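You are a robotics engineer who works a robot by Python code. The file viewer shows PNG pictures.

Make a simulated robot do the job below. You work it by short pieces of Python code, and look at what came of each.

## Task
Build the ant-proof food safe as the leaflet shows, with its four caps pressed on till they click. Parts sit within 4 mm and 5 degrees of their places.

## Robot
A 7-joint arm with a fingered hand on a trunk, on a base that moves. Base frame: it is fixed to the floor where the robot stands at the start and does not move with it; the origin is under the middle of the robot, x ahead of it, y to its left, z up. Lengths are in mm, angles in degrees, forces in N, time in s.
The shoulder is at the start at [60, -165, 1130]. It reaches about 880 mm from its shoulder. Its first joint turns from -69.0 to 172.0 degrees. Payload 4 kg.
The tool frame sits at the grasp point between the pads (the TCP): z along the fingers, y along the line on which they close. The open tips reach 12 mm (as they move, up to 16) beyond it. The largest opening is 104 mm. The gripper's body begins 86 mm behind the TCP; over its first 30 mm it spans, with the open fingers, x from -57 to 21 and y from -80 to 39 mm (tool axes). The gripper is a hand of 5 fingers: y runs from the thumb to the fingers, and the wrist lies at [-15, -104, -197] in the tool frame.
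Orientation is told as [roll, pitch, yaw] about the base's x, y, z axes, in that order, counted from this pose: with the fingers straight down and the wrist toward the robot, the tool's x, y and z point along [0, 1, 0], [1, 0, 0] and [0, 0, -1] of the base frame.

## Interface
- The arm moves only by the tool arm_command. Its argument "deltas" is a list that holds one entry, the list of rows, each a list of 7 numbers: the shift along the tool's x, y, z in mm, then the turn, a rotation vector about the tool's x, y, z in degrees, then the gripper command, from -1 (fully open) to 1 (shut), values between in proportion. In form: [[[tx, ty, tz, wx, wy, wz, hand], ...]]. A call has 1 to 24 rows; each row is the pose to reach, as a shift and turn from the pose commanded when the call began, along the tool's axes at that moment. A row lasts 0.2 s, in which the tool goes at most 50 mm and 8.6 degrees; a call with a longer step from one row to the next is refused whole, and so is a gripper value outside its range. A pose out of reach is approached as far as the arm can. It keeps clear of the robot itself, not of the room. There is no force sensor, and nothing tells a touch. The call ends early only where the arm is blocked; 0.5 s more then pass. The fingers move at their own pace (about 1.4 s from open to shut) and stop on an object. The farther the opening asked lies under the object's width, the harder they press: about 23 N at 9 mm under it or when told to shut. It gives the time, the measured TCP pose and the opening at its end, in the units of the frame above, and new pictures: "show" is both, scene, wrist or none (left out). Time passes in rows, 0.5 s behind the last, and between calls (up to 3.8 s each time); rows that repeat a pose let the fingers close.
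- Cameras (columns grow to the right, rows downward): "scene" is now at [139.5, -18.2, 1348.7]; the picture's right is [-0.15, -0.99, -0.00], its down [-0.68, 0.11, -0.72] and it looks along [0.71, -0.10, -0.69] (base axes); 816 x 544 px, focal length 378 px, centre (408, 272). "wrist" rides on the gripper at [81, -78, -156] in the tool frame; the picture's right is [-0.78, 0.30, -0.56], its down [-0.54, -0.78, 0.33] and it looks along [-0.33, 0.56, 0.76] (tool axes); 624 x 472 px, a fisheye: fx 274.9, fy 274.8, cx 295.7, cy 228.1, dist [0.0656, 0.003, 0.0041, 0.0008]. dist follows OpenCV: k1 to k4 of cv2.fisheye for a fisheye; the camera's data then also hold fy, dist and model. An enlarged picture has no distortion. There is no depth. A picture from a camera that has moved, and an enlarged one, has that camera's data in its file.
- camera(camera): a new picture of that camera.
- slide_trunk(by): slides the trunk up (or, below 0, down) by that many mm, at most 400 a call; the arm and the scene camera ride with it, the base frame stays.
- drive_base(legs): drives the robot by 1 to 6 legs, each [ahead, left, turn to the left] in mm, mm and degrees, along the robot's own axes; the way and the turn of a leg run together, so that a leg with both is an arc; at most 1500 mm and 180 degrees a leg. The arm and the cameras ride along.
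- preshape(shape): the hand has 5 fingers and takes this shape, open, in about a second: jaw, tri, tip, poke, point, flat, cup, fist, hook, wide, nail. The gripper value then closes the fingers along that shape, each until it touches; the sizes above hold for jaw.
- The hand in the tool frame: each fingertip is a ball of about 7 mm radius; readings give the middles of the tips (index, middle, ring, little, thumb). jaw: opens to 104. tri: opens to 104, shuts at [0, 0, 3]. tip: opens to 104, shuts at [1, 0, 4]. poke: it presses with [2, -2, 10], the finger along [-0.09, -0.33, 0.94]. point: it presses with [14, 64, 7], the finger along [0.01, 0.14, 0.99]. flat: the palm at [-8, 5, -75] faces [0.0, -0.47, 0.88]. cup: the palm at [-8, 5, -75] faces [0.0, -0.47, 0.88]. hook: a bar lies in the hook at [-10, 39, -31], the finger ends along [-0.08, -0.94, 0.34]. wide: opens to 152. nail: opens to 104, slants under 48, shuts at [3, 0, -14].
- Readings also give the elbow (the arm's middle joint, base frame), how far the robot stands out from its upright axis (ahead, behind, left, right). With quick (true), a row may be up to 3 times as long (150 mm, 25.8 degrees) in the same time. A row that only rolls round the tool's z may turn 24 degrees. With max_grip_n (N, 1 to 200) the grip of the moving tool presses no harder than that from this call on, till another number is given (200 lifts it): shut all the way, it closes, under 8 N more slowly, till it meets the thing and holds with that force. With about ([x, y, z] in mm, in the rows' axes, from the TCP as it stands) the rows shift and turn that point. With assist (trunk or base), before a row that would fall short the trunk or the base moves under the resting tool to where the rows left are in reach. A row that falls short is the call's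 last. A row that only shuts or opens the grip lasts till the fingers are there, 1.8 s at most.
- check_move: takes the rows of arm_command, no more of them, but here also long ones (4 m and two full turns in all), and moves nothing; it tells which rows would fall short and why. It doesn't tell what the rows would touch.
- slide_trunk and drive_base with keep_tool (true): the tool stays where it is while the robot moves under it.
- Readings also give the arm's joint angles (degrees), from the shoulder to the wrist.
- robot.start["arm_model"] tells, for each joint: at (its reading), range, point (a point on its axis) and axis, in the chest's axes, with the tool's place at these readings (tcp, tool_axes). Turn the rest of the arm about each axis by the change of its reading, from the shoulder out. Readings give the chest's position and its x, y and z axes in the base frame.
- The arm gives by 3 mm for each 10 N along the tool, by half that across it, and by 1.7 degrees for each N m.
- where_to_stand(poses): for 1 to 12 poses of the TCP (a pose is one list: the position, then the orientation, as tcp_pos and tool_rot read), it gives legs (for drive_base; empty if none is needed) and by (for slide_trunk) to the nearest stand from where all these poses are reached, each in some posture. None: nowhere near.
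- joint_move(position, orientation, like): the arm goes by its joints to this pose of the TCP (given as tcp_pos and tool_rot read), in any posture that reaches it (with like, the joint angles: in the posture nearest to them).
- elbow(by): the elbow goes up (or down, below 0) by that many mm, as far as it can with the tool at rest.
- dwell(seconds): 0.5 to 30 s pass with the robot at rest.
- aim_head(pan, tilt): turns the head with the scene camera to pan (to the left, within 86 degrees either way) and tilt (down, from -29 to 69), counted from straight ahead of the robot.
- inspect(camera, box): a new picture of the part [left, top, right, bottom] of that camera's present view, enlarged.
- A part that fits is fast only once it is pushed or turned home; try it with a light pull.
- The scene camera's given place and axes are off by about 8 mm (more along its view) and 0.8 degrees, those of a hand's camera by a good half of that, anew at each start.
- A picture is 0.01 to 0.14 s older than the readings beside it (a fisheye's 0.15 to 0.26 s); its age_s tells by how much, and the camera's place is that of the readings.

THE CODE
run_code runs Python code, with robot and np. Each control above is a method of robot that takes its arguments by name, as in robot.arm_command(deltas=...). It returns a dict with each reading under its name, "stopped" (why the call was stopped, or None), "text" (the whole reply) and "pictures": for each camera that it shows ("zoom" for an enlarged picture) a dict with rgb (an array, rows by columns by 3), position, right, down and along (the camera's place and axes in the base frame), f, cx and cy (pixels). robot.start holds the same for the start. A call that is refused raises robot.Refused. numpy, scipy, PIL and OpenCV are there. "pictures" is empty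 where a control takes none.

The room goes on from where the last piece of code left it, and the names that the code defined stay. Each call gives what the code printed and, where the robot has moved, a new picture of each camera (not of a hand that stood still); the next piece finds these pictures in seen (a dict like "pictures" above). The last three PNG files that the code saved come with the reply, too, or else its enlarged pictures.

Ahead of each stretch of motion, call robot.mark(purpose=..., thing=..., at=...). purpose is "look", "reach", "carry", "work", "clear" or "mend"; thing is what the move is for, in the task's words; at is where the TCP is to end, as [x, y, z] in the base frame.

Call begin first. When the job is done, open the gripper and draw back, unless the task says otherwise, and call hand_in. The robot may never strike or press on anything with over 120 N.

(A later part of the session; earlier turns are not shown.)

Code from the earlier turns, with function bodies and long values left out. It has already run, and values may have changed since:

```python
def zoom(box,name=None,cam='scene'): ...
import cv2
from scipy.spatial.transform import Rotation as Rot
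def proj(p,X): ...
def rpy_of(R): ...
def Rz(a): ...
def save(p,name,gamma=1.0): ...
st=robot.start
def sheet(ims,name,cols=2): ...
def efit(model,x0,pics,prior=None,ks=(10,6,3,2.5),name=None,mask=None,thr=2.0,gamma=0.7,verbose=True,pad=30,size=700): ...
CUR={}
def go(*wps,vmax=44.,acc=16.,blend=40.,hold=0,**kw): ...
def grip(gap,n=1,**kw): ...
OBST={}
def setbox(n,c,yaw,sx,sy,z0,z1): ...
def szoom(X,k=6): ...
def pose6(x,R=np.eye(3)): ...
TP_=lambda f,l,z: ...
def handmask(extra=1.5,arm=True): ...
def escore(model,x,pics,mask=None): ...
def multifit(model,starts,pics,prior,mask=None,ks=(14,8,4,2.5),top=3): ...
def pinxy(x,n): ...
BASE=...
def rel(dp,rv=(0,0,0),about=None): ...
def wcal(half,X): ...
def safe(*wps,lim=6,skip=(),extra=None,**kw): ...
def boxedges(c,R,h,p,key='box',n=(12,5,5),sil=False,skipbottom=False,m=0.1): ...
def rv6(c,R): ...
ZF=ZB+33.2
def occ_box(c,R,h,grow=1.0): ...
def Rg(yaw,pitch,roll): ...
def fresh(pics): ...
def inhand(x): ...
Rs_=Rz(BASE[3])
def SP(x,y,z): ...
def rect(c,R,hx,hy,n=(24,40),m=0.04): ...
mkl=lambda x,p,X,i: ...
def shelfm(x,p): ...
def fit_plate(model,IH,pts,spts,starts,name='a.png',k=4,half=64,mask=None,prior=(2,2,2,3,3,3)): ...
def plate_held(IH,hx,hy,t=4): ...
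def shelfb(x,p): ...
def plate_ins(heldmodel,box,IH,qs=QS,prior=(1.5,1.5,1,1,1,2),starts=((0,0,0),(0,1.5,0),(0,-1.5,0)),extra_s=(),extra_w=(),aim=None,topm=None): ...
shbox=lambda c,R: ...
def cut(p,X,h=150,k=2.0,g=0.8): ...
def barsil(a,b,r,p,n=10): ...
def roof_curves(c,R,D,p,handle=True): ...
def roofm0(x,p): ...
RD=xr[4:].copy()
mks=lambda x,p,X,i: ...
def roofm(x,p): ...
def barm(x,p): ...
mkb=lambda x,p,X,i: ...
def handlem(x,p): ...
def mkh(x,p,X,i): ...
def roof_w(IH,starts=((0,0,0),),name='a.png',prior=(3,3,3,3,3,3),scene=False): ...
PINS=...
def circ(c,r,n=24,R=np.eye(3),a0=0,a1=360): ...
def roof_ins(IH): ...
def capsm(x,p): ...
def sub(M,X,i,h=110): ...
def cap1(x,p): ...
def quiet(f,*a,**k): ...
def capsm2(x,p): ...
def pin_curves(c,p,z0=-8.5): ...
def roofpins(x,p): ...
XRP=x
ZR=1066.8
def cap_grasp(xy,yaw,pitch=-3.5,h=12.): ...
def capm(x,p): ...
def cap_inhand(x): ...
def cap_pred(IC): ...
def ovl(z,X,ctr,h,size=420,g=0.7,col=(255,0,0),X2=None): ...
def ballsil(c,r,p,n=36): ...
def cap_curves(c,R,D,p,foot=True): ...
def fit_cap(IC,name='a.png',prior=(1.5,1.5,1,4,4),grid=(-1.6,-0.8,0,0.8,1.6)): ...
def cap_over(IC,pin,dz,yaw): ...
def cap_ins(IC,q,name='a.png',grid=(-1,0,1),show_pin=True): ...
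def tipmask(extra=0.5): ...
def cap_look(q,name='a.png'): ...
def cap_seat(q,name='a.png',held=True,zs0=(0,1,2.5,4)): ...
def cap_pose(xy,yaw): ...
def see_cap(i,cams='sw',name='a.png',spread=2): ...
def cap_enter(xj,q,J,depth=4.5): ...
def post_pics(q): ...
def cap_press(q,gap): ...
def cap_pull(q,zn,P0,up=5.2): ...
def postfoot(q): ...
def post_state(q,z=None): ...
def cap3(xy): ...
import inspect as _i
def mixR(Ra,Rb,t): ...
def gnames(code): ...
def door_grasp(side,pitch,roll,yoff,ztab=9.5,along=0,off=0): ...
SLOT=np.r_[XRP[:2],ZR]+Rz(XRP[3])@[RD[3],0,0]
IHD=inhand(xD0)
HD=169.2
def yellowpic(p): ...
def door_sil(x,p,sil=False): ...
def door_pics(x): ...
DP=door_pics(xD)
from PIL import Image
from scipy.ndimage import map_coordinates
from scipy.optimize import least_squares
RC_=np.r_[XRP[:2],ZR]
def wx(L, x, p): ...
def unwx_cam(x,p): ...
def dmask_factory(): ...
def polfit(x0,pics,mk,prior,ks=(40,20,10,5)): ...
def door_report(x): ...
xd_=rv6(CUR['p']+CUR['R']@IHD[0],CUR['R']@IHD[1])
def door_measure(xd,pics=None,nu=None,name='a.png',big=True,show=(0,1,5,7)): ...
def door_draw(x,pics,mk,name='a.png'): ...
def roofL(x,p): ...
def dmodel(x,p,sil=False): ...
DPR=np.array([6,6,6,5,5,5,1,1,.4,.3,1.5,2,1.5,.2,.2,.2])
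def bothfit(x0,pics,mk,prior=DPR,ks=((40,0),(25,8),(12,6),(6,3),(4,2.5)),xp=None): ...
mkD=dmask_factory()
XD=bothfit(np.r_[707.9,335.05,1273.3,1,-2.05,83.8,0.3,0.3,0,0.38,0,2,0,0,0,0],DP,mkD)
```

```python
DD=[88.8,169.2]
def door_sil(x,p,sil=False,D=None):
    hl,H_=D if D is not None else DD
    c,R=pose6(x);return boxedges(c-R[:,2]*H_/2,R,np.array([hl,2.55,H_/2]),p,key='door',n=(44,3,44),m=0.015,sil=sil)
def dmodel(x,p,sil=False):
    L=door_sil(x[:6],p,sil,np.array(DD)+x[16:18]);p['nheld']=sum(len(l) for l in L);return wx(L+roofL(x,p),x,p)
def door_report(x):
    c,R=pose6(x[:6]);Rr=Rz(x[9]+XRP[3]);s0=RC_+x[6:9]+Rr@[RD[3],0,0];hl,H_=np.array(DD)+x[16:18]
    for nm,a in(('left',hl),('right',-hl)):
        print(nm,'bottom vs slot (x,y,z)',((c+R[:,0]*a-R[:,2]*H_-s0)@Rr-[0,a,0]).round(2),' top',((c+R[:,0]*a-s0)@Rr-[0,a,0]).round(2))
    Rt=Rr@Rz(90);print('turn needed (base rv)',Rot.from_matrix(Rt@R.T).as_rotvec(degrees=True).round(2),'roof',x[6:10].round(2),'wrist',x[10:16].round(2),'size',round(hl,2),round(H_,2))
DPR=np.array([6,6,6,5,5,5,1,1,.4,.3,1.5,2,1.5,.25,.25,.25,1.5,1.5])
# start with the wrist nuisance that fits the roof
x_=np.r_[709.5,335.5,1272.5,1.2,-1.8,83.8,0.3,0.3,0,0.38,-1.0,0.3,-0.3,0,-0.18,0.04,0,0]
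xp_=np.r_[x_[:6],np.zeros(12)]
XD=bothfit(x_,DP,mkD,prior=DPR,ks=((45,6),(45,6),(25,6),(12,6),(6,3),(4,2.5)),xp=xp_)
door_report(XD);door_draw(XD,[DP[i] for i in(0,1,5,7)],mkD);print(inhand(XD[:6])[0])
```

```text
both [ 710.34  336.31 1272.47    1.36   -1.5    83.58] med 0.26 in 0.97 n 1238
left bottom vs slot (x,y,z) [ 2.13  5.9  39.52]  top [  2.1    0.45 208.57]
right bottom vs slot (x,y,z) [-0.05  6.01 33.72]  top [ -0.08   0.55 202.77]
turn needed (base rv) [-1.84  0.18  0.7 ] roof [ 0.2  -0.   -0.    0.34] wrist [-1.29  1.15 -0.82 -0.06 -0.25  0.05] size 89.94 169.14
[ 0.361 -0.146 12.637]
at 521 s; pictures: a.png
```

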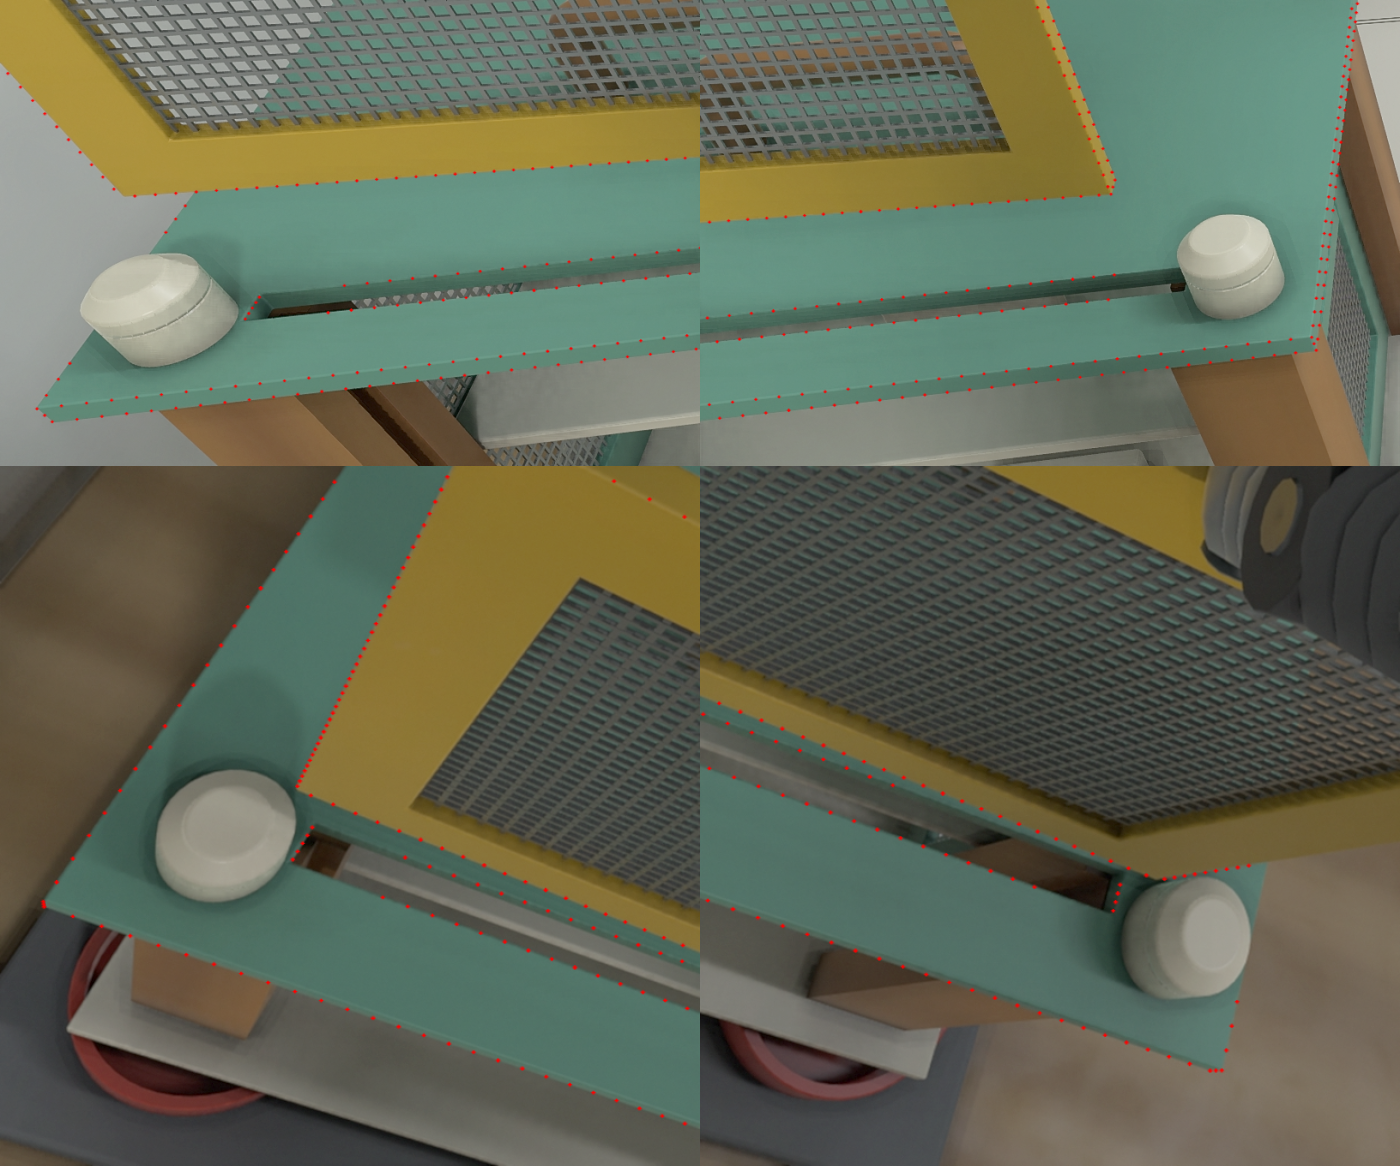

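```python
DD=[89.95,169.15];HD=169.15;XD[16:18]=0
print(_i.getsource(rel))
def door_target(x,dz,off=(0,0),yawoff=0):
    c,R=pose6(x[:6]);Rr=Rz(x[9]+XRP[3]);s0=RC_+x[6:9]+Rr@[RD[3],0,0];b=c-R[:,2]*(DD[1]+x[17])
    rv=Rot.from_matrix(Rz(yawoff)@Rr@Rz(90)@R.T).as_rotvec(degrees=True)
    return rel(s0+Rr@[off[0],off[1],dz]-b,rv,about=b)
IHD=inhand(XD[:6])
pT,RT=door_target(XD,22.5,(-0.1,-0.1));print(pT,rpy_of(RT),CUR['p'])
go((pT,RT,0),(pT-[0,0,18],RT,0),vmax=6,acc=3,blend=4,hold=3)
DPR[16:18]=0.3
def door_again(nu):
    xd=rv6(CUR['p']+CUR['R']@IHD[0],CUR['R']@IHD[1]);pics=door_pics(xd);mk=dmask_factory()
    x=bothfit(np.r_[xd,nu,0,0],pics,mk,prior=DPR,ks=((35,10),(25,8),(12,6),(6,3),(4,2.5)))
    door_report(x);door_draw(x,[pics[i] for i in(0,1,5,7) if i<len(pics)],mk);J=inhand(x[:6]);print('in hand',J[0].round(2),Rot.from_matrix(IHD[1].T@J[1]).as_rotvec(degrees=True).round(2));return x,pics,mk
XD2,DP2,mkD=door_again(XD[6:16])
```

```text
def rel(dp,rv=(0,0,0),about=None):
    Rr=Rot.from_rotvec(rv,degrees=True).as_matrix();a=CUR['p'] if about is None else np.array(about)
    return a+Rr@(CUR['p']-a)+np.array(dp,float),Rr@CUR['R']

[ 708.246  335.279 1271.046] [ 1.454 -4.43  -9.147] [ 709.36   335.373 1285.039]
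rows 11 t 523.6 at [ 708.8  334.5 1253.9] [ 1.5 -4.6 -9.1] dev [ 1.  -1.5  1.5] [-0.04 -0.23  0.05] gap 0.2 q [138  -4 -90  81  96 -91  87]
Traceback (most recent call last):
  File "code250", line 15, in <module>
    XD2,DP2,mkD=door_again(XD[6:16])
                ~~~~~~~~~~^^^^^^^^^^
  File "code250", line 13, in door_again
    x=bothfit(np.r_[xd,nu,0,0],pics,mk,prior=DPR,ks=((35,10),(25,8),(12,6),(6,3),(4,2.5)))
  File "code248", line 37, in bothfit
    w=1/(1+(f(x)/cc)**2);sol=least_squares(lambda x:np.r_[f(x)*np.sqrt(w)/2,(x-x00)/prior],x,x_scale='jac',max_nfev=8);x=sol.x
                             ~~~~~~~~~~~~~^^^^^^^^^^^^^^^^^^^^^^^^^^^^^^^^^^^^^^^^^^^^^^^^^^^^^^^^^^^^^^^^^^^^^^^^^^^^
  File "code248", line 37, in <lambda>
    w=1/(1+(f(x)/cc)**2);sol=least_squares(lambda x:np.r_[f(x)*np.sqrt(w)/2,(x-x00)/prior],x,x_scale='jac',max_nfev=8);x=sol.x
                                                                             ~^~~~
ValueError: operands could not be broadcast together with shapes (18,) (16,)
at 524 s; pictures: scene, wrist, 1314_zoom.png, 1315_zoom.png, 1316_zoom.png
```

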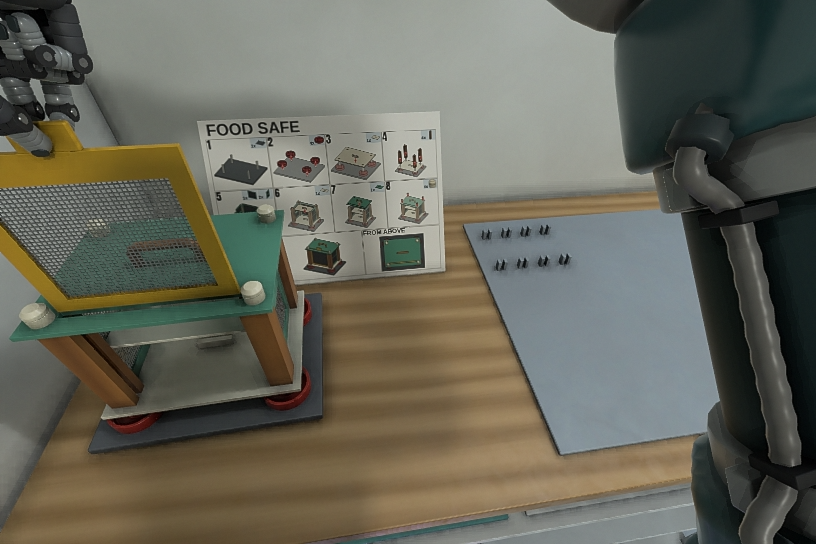

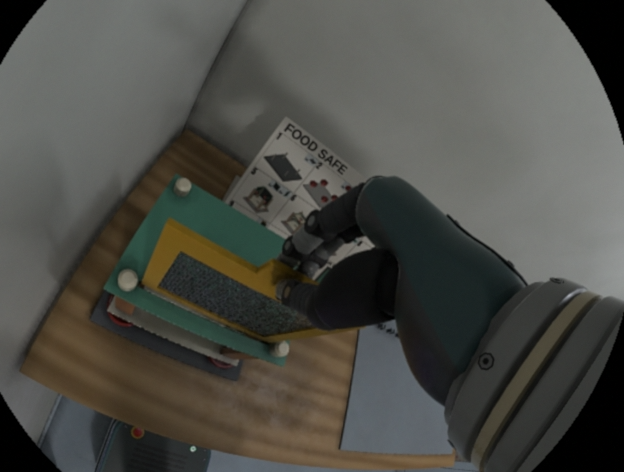

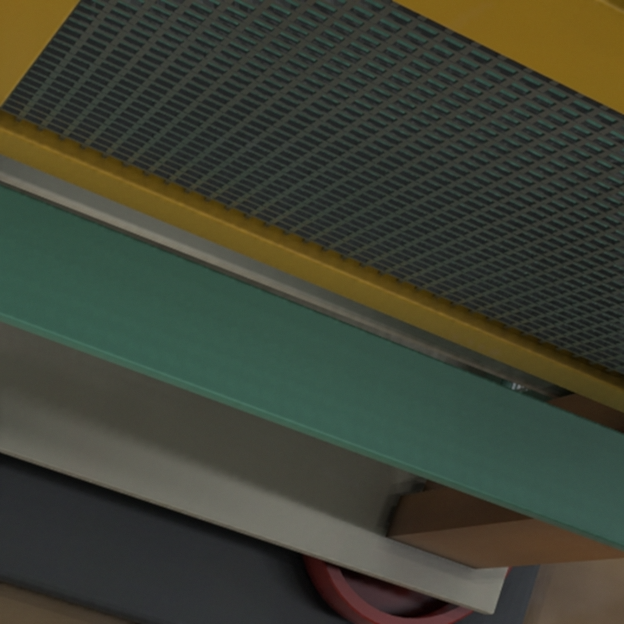

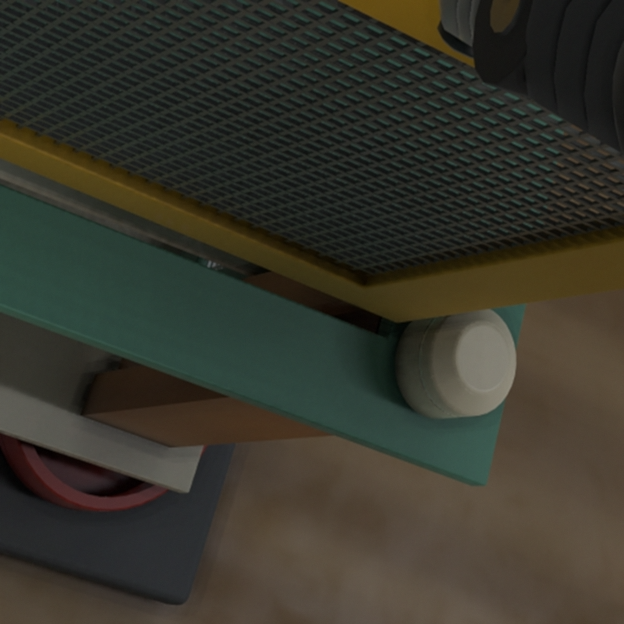

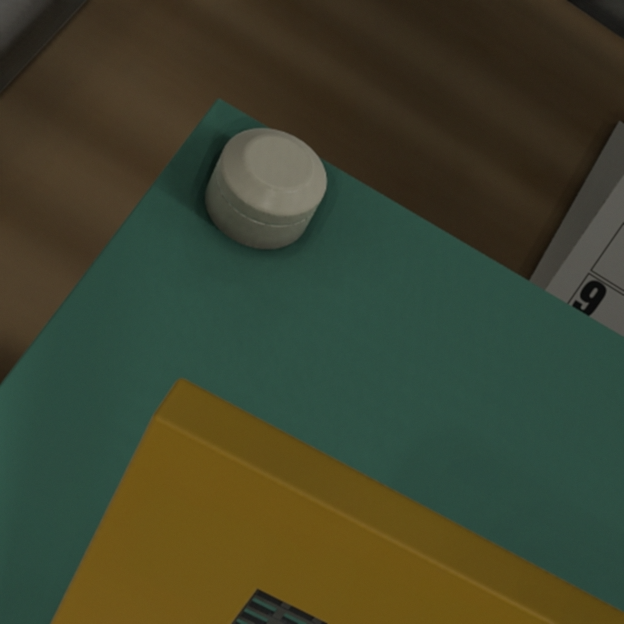

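```python
def door_again(nu,ks=((35,10),(25,8),(12,6),(6,3),(4,2.5))):
    xd=rv6(CUR['p']+CUR['R']@IHD[0],CUR['R']@IHD[1]);pics=door_pics(xd);mk=dmask_factory()
    x=bothfit(np.r_[xd,nu,0,0],pics,mk,prior=DPR,ks=ks,xp=np.r_[xd,np.zeros(12)])
    door_report(x);door_draw(x,[pics[i] for i in(0,1,5,7) if i<len(pics)],mk);J=inhand(x[:6]);print('in hand',J[0].round(2),Rot.from_matrix(IHD[1].T@J[1]).as_rotvec(degrees=True).round(2));return x,pics,mk
XD2,DP2,mkD=door_again(XD[6:16])
```

```text
both [ 709.28  334.78 1241.36   -0.28   -0.35   83.84] med 0.24 in 0.97 n 1089
left bottom vs slot (x,y,z) [ 2.26 -0.93  5.31]  top [  1.07  -1.12 174.49]
right bottom vs slot (x,y,z) [ 0.9  -0.92  5.1 ]  top [ -0.29  -1.12 174.28]
turn needed (base rv) [-0.03  0.41  0.43] roof [-0.08  0.02  0.17  0.34] wrist [-0.33  1.39 -0.19  0.07 -0.06 -0.02] size 89.81 169.18
in hand [ 0.07 -0.54 12.52] [-0.26 -0.08 -0.46]
at 524 s; pictures: a.png
```

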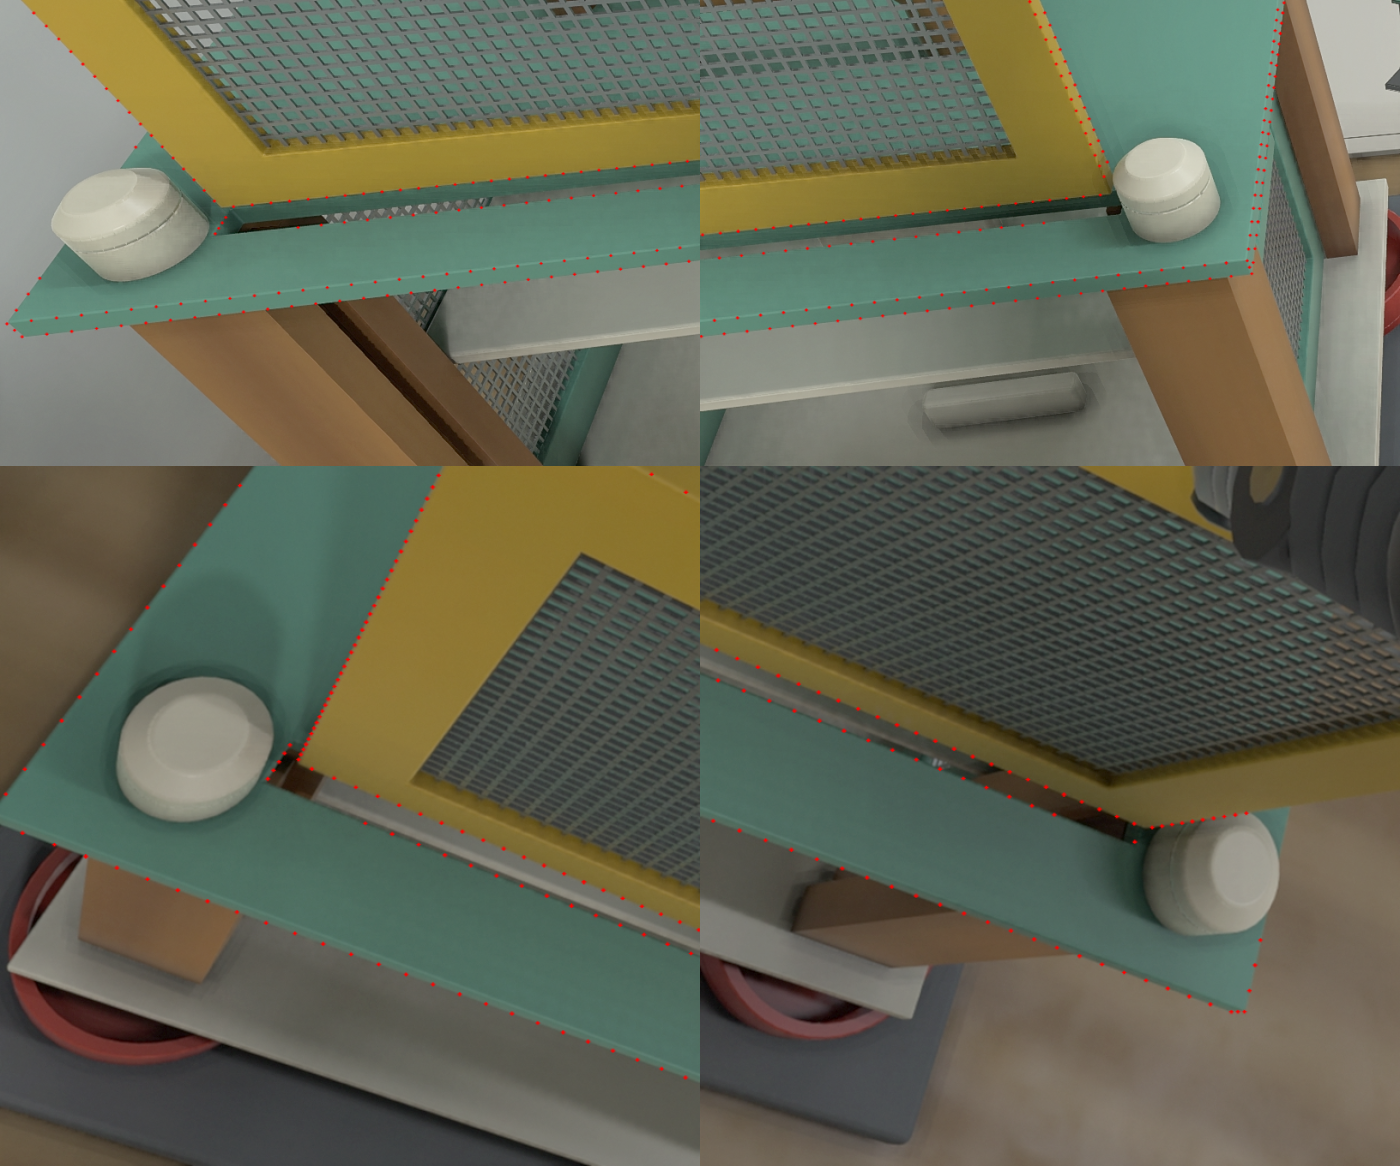

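```python
IHD=inhand(XD2[:6])
pT,RT=door_target(XD2,2.8,(-0.1,-0.2),0.1);print(pT-CUR['p'],rpy_of(RT))
go((pT,RT,0,2),(pT-[0,0,17],RT,0,2.6),acc=2,blend=0.5,hold=2,contact=True)
print(st['fingertips'])
XD3,DP3,mkD=door_again(XD2[6:16],ks=((20,8),(12,6),(6,3),(4,2.5)))
```

```text
[-0.306  0.964 -2.399] [ 1.362 -4.173 -8.578]
rows 12 t 526.1 at [ 708.5  335.4 1234.5] [ 1.4 -4.2 -8.6] dev [-0.2 -1.1 -1.2] [0.19 0.07 0.03] gap 0.2 q [136  -3 -91  84  95 -90  89]
[[9.4, 6.4, 4.9], [-7.7, 8.6, 3.8], [-24.6, -4.2, -66.2], [-36.8, -4.6, -70.7], [0.6, -8.0, 2.5]]
both [ 708.36  335.65 1221.74    0.04   -0.27   84.21] med 0.24 in 0.97 n 930
left bottom vs slot (x,y,z) [  0.04  -0.03 -14.05]  top [ -0.38  -0.64 155.1 ]
right bottom vs slot (x,y,z) [ -0.31  -0.03 -14.7 ]  top [ -0.73  -0.63 154.45]
turn needed (base rv) [-0.19  0.16  0.11] roof [-0.1   0.37  0.17  0.38] wrist [-0.74  1.88 -0.26 -0.1  -0.26 -0.04] size 89.91 169.15
in hand [-0.1  -1.06 12.69] [-0.14 -0.21 -0.17]
at 526 s; pictures: scene, wrist, a.png
```

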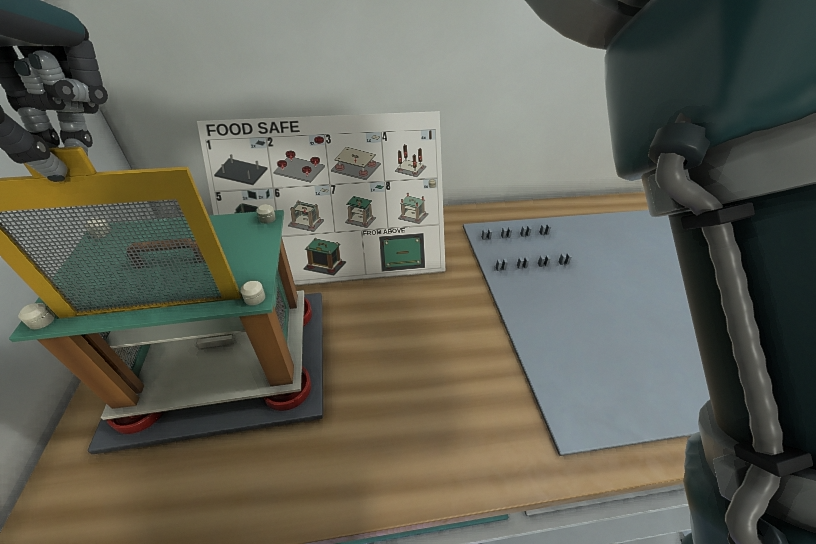

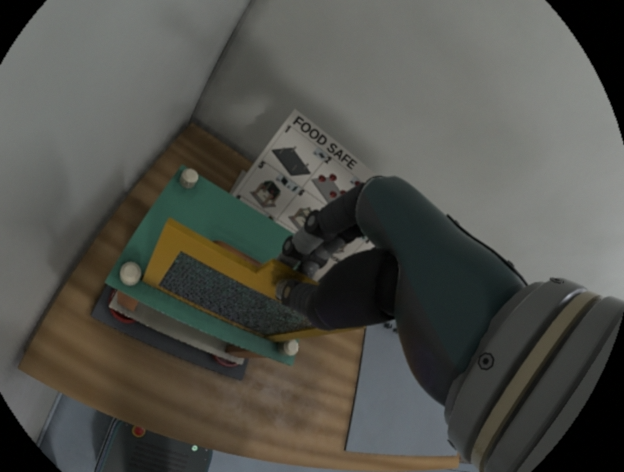

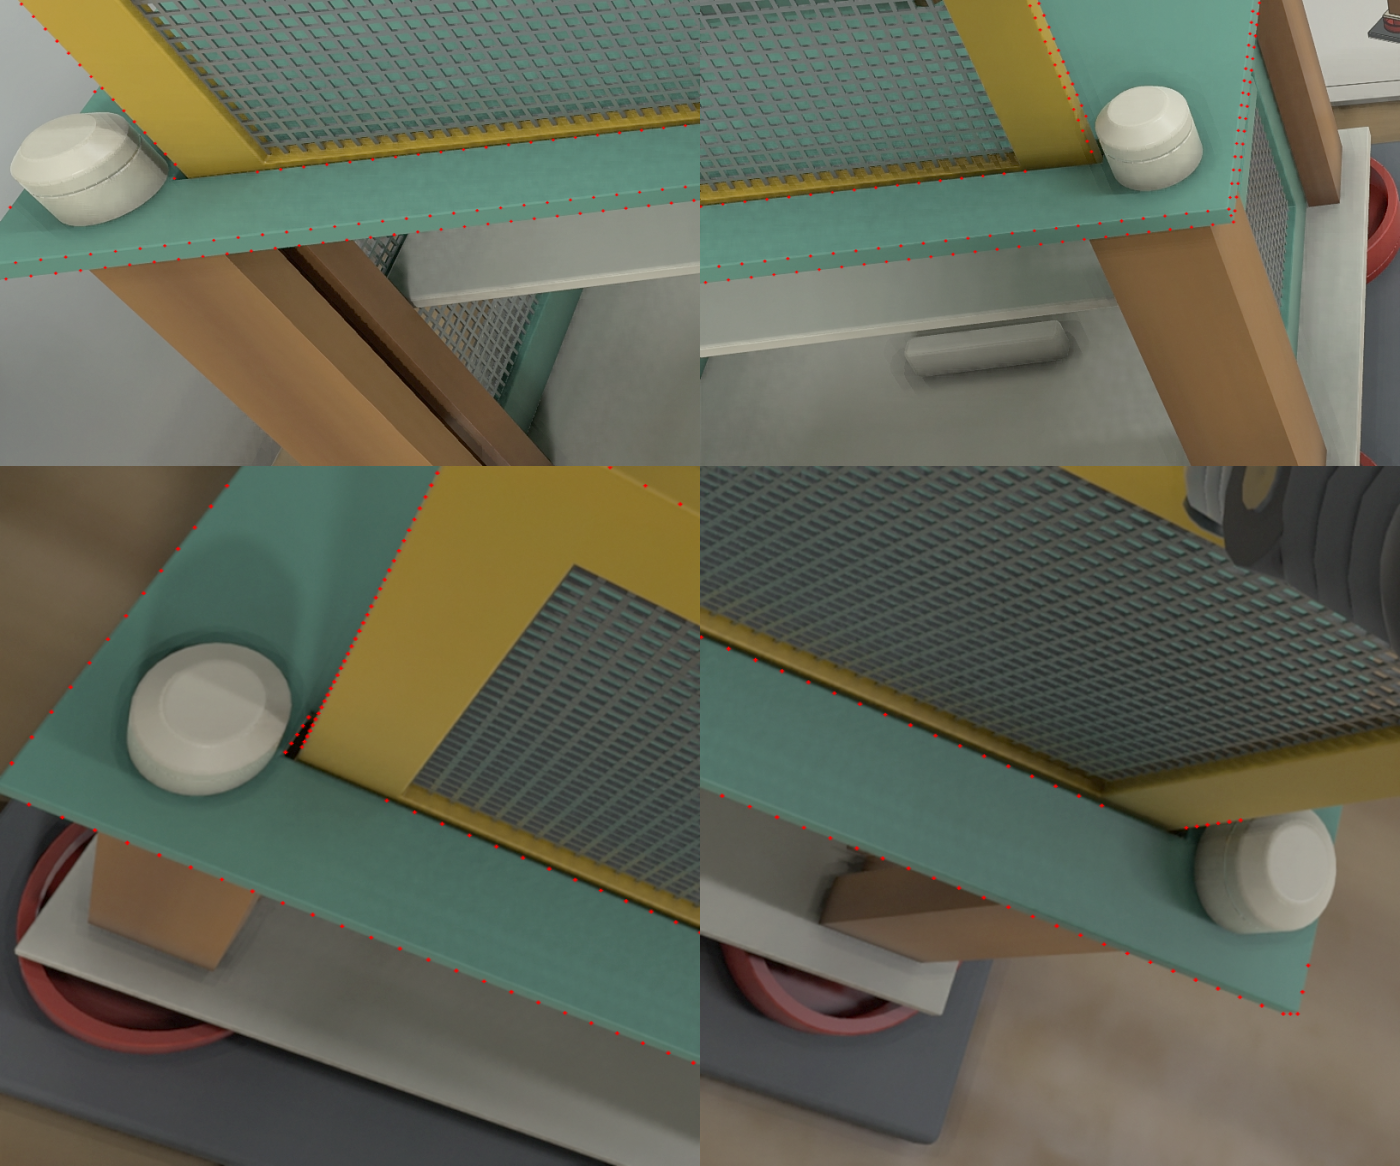

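```python
c_,R_,h_=OBST['Sshelf'];print(Rs_.T@(c_-SP(0,0,0)),h_,Rot.from_matrix(Rs_.T@R_).as_rotvec(degrees=True))
zS=[szoom(SP(-55,50,988),5),szoom(SP(-55,-30,988),5)]
X1=np.array([SP(-67.4,y,988) for y in np.linspace(-85,85,50)]);X2=np.concatenate(rect(c_+R_[:,2]*h_[2],R_,h_[0],h_[1]))
sheet([ovl(z,X1,SP(-55,y,988),272,700,X2=X2) for z,y in zip(zS,(50,-30))],'a.png')
safe((CUR['p']-[0,0,153],None,0),vmax=12,acc=4,skip=('Sroof','Sshelf'),lim=3)
```

```text
[  0.   0. 986.] [53.5 95.   2. ] [0. 0. 0.]
closest (19.3, 'Shandle', 'h[-9, 40, -20]', 15) | 16 rows every row is in reach
at 526 s; pictures: scene, wrist, a.png
```

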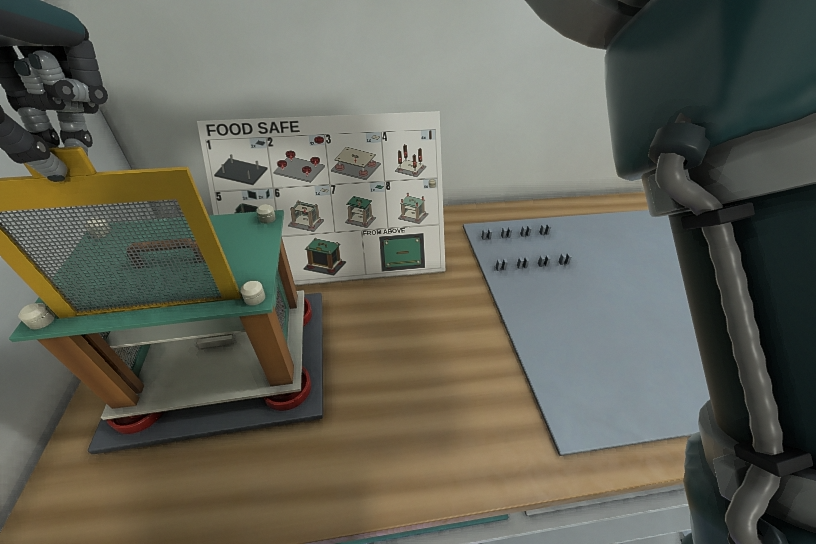

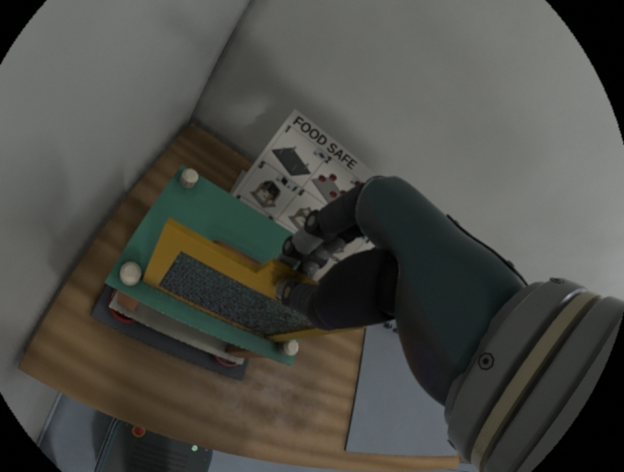

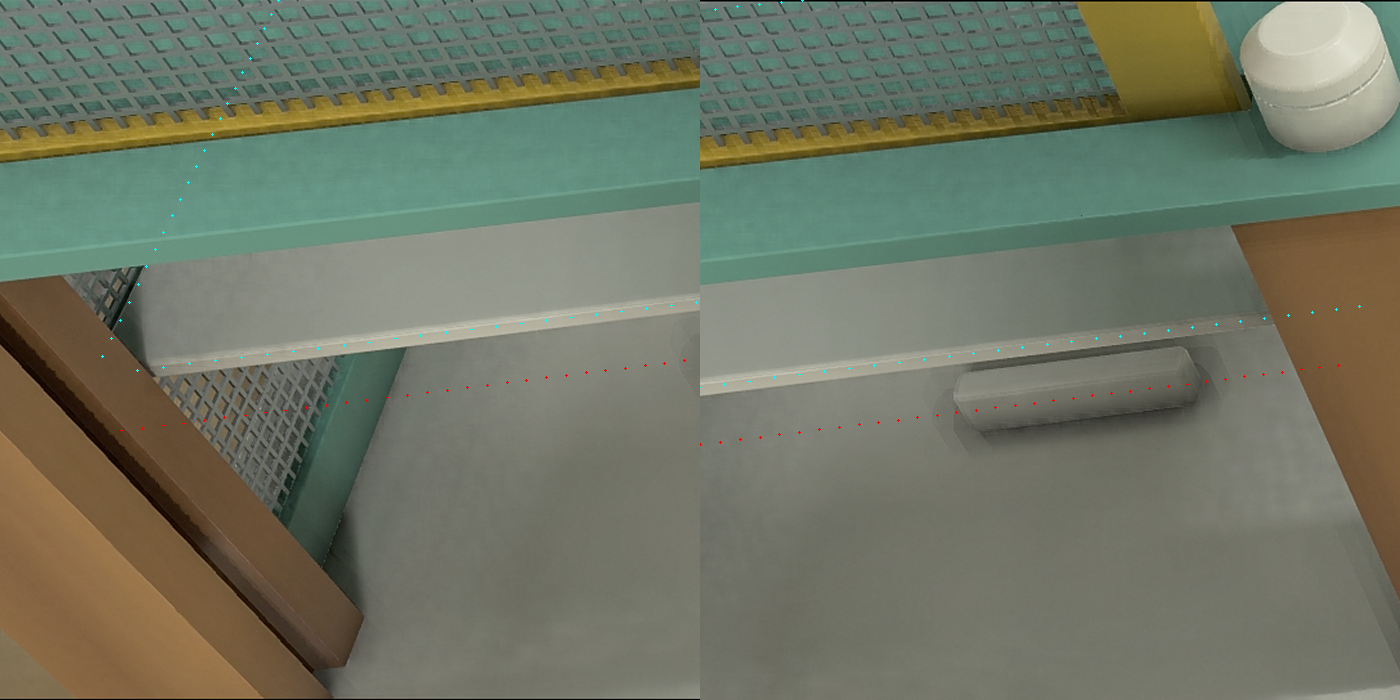

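```python
IHD=inhand(XD3[:6])
pa=CUR['p'].copy();_,RT=rel((0,0,0),(-0.1,0.1,0.05))
robot.mark(purpose='carry',thing='door',at=[float(v) for v in np.round(pa-[0,0,153])])
go((pa+[0.3,0.3,-25],RT,0,8),(pa+[0.4,0.4,-145],RT,0,14),(pa+[0.4,0.4,-153.2],RT,0,3),acc=4,blend=3,hold=1,contact=True)
print(st['fingertips'],CUR['pm'])
zs_=[szoom(SP(-70,60,915),5),szoom(SP(-70,-60,915),5),szoom(SP(-70,50,1066),5),szoom(SP(-70,-50,1066),5)]
X1=np.array([SP(-72.5,y,ZF) for y in np.linspace(-80,80,40)]+[SP(-72.5,y,ZF+169.15) for y in np.linspace(-90,90,40)])
sheet([ovl(z,X1,c,272,600) for z,c in zip(zs_,(SP(-70,60,915),SP(-70,-60,915),SP(-70,50,1066),SP(-70,-50,1066)))],'a.png')
```

```text
rows 19 t 530.0 at [ 708.9  335.8 1081.3] [ 1.2 -4.1 -8.5] dev [-1.1 -1.2  1.7] [ 0.44  0.03 -0.1 ] gap 0.2 q [118  -4 -93  99  76 -90 106]
[[9.4, 6.4, 4.9], [-7.7, 8.6, 3.8], [-24.6, -4.2, -66.2], [-36.8, -4.6, -70.7], [0.6, -8.0, 2.5]] [ 707.753  334.668 1083.017]
at 530 s; pictures: scene, wrist, a.png
```

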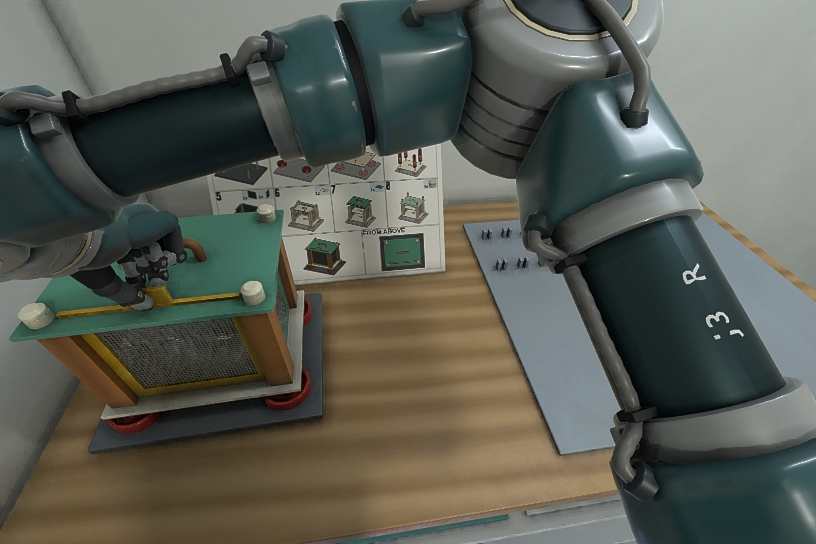

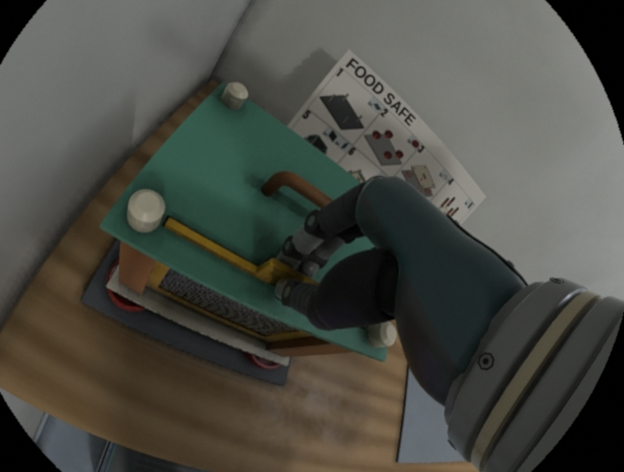

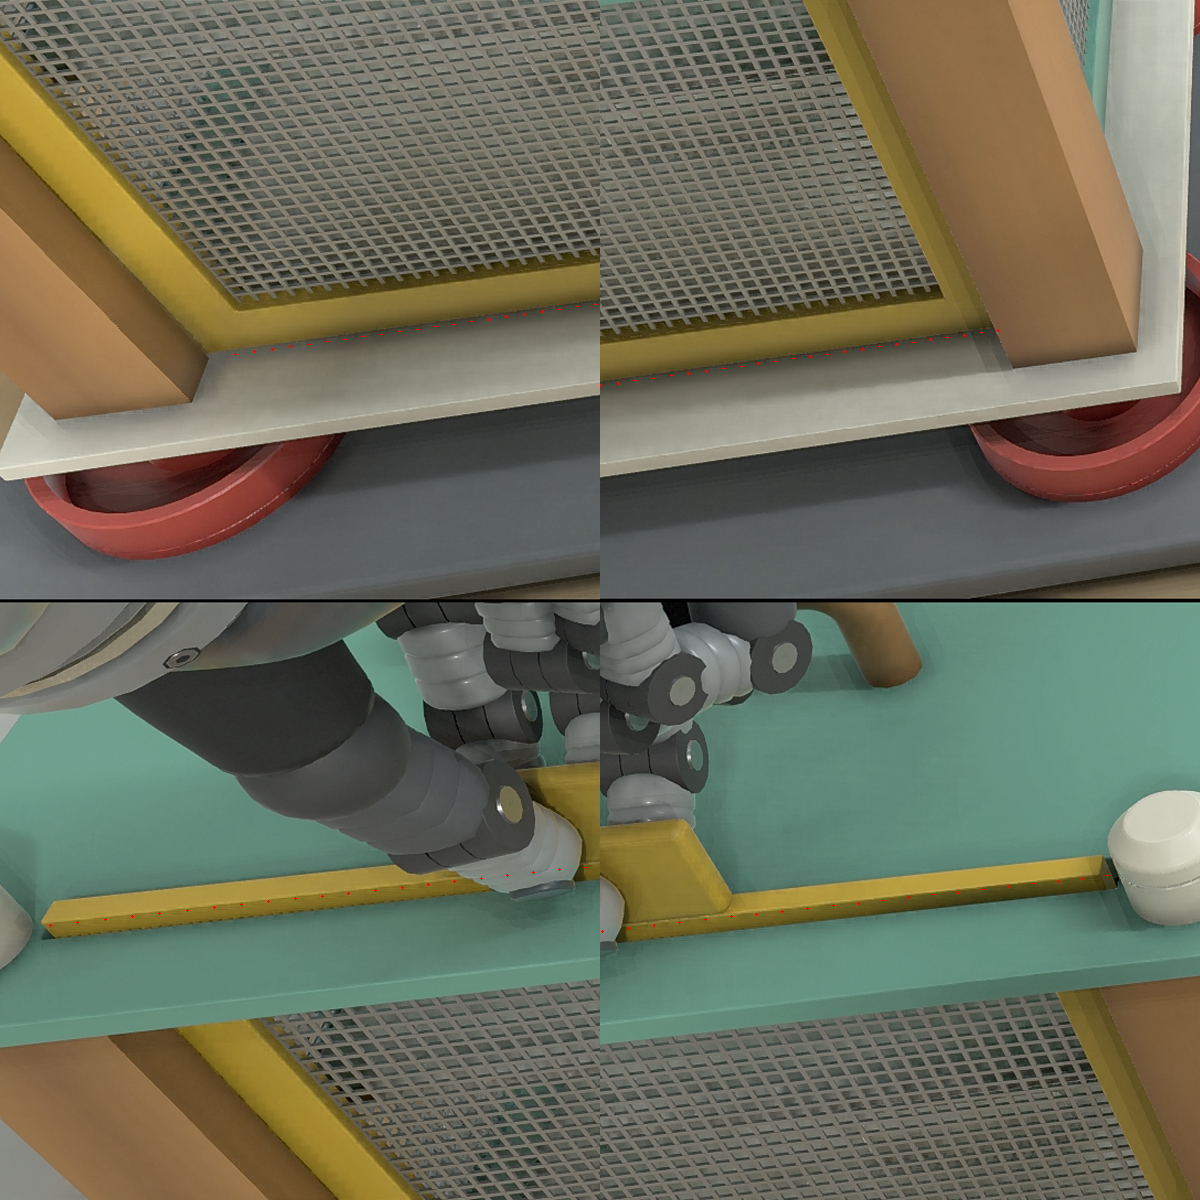

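```python
setbox('Stab',SLOT,BASE[3],6,46,1066,1092)
pa=CUR['p'].copy();Ra=CUR['R'].copy()
E1=(pa+[0,0,62],Ra,30);E2=(TP_(640,70,1175),Rg(-9,0,0),104)
CUR['gap']=30
safe(E1,E2,skip=('Sroof','Stab','Sshelf'),vmax=44,acc=16)
CUR['gap']=0
robot.mark(purpose='clear',thing='door',at=[float(v) for v in np.round(E2[0])])
grip(30,contact=True,max_grip_n=15)
go(E1,E2,vmax=44,acc=16)
```

```text
closest (19.8, 'Shandle', 'h[-9, 38, -7]', 0) | 13 rows every row is in reach
rows 1 t 531.9 at [ 708.9  335.8 1081.3] [ 1.2 -4.1 -8.5] dev [-1.1 -0.2  0.2] [ 0.37 -0.02 -0.13] gap 27.7 q [118  -4 -93  99  76 -90 106]
rows 13 t 535.3 at [ 644.3   -9.2 1174.6] [ 0.   0.  -8.8] dev [ 0.6 -1.9 -0.4] [0.02 0.04 0.23] gap 103.0 q [123  57 -81 126  91 -97  71]
at 535 s; pictures: scene, wrist
```

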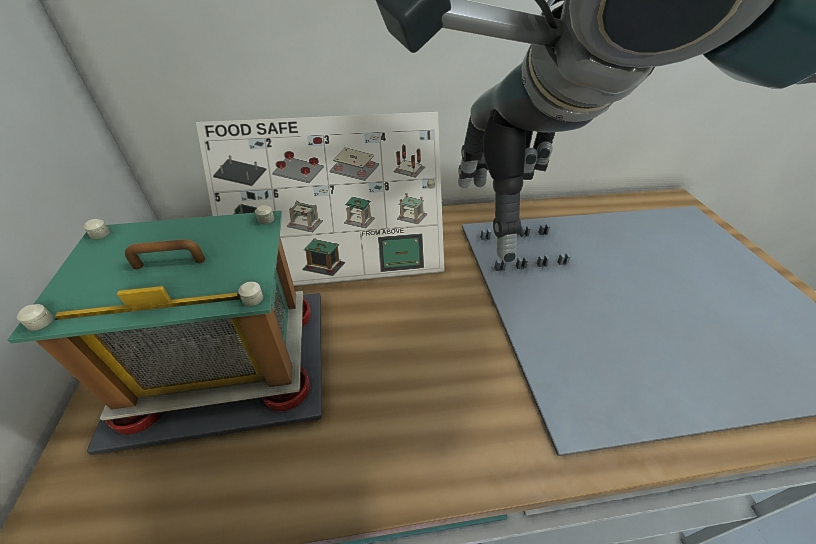

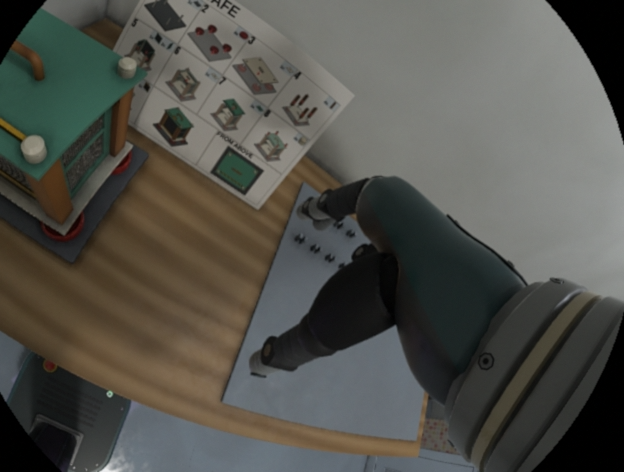

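```python
za=zoom([0,195,390,455]);save(za,'a.png',0.8)
zl=zoom([285,222,435,282]) if False else zoom([290,205,440,305]);
zw_=robot.inspect(camera='wrist',box=[0,40,200,260])['pictures']['zoom']
sheet([cv2.resize((255*(z['rgb']/255.)**0.7).astype(np.uint8),(int(700*z['rgb'].shape[1]/z['rgb'].shape[0]),700)) for z in(zl,)]*1,'b.png',cols=1)
save(zw_,'c.png',0.65)
for q_ in('FL','FR'):post_state(q_)
```

```text
FL post dx dy dz yaw tilt [ 0.55  0.22  1.04 -1.02  0.03  0.02]
FR post dx dy dz yaw tilt [ 0.24  0.27  0.77 -0.25  0.04  0.03]
at 535 s; pictures: a.png, b.png, c.png
```

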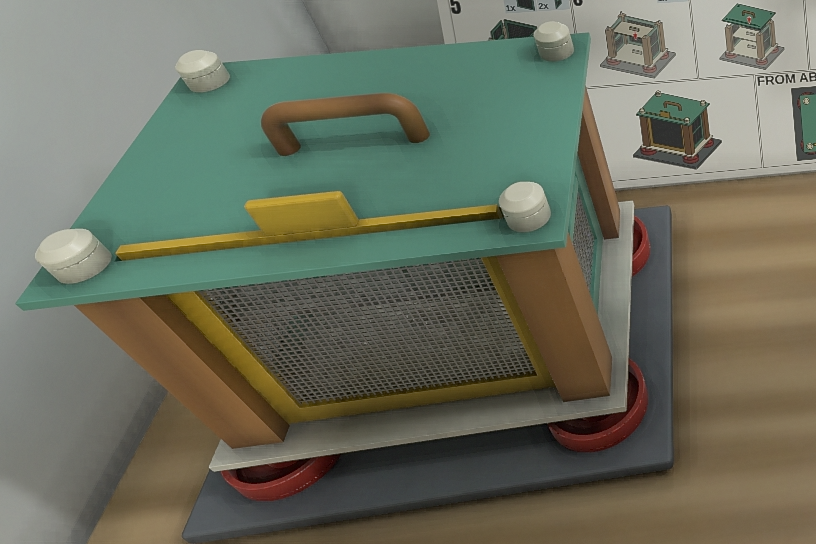

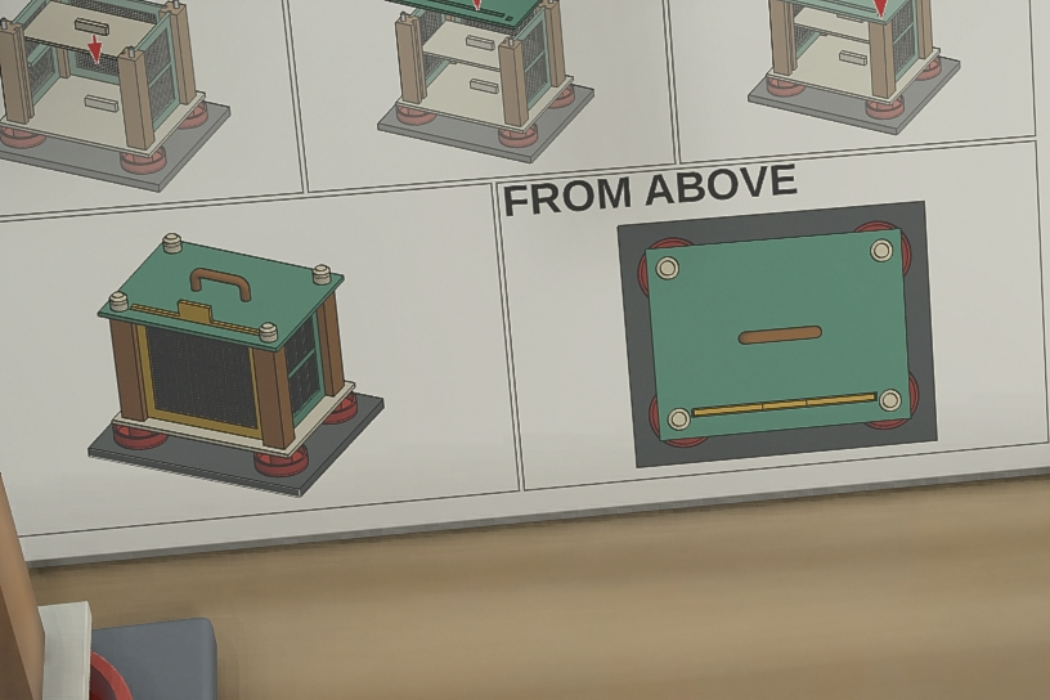

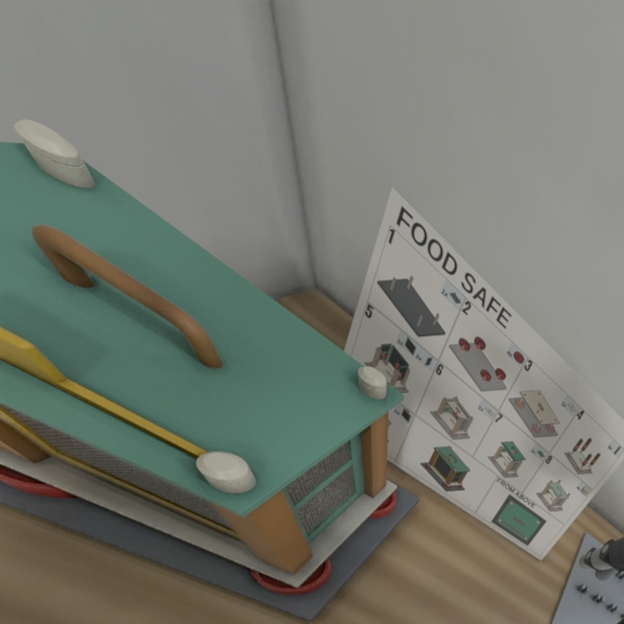

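```python
ims=[];rc=np.r_[XRP[:2],ZR]
for q_ in('BL','BR','FL','FR'):
    c_=np.r_[PINS[q_][:2],ZR];z=szoom(c_+[0,0,9],6)
    def m_(x,p):return capm(np.r_[c_[:2]+x[:2],ZR+x[2],0,0],p)
    x=quiet(multifit,m_,[[0,0,h] for h in(0,2,4)],[z],[.5,.5,3],ks=(10,6,3));print(q_,'cap dx dy gap',x.round(2))
    ims.append(ovl(z,np.concatenate(m_(x,z)),c_+[0,0,8],120,400))
sheet(ims,'a.png')
post_state('BR')
zb=[szoom(SP(-70,60,905),6),szoom(SP(-70,-60,905),6),szoom(np.r_[pinxy(BASE,'BR'),915],6)]
zw2=wcal(42,SP(0,-105,950))
sheet([ovl(zb[0],None,SP(-70,60,905),200,560),ovl(zb[1],None,SP(-70,-60,905),200,560),ovl(zb[2],None,np.r_[pinxy(BASE,'BR'),915],200,560),ovl(zw2,None,SP(0,-105,950),310,560)],'b.png')
```

```text
BL cap dx dy gap [-0.23  0.05 -0.01]
BR cap dx dy gap [-0.29  0.12 -0.4 ]
FL cap dx dy gap [-0.29 -0.18  0.16]
FR cap dx dy gap [-0.43 -0.18 -0.2 ]
BR post dx dy dz yaw tilt [ 0.32  0.28  0.72  0.36 -0.01  0.  ]
at 535 s; pictures: a.png, b.png
```

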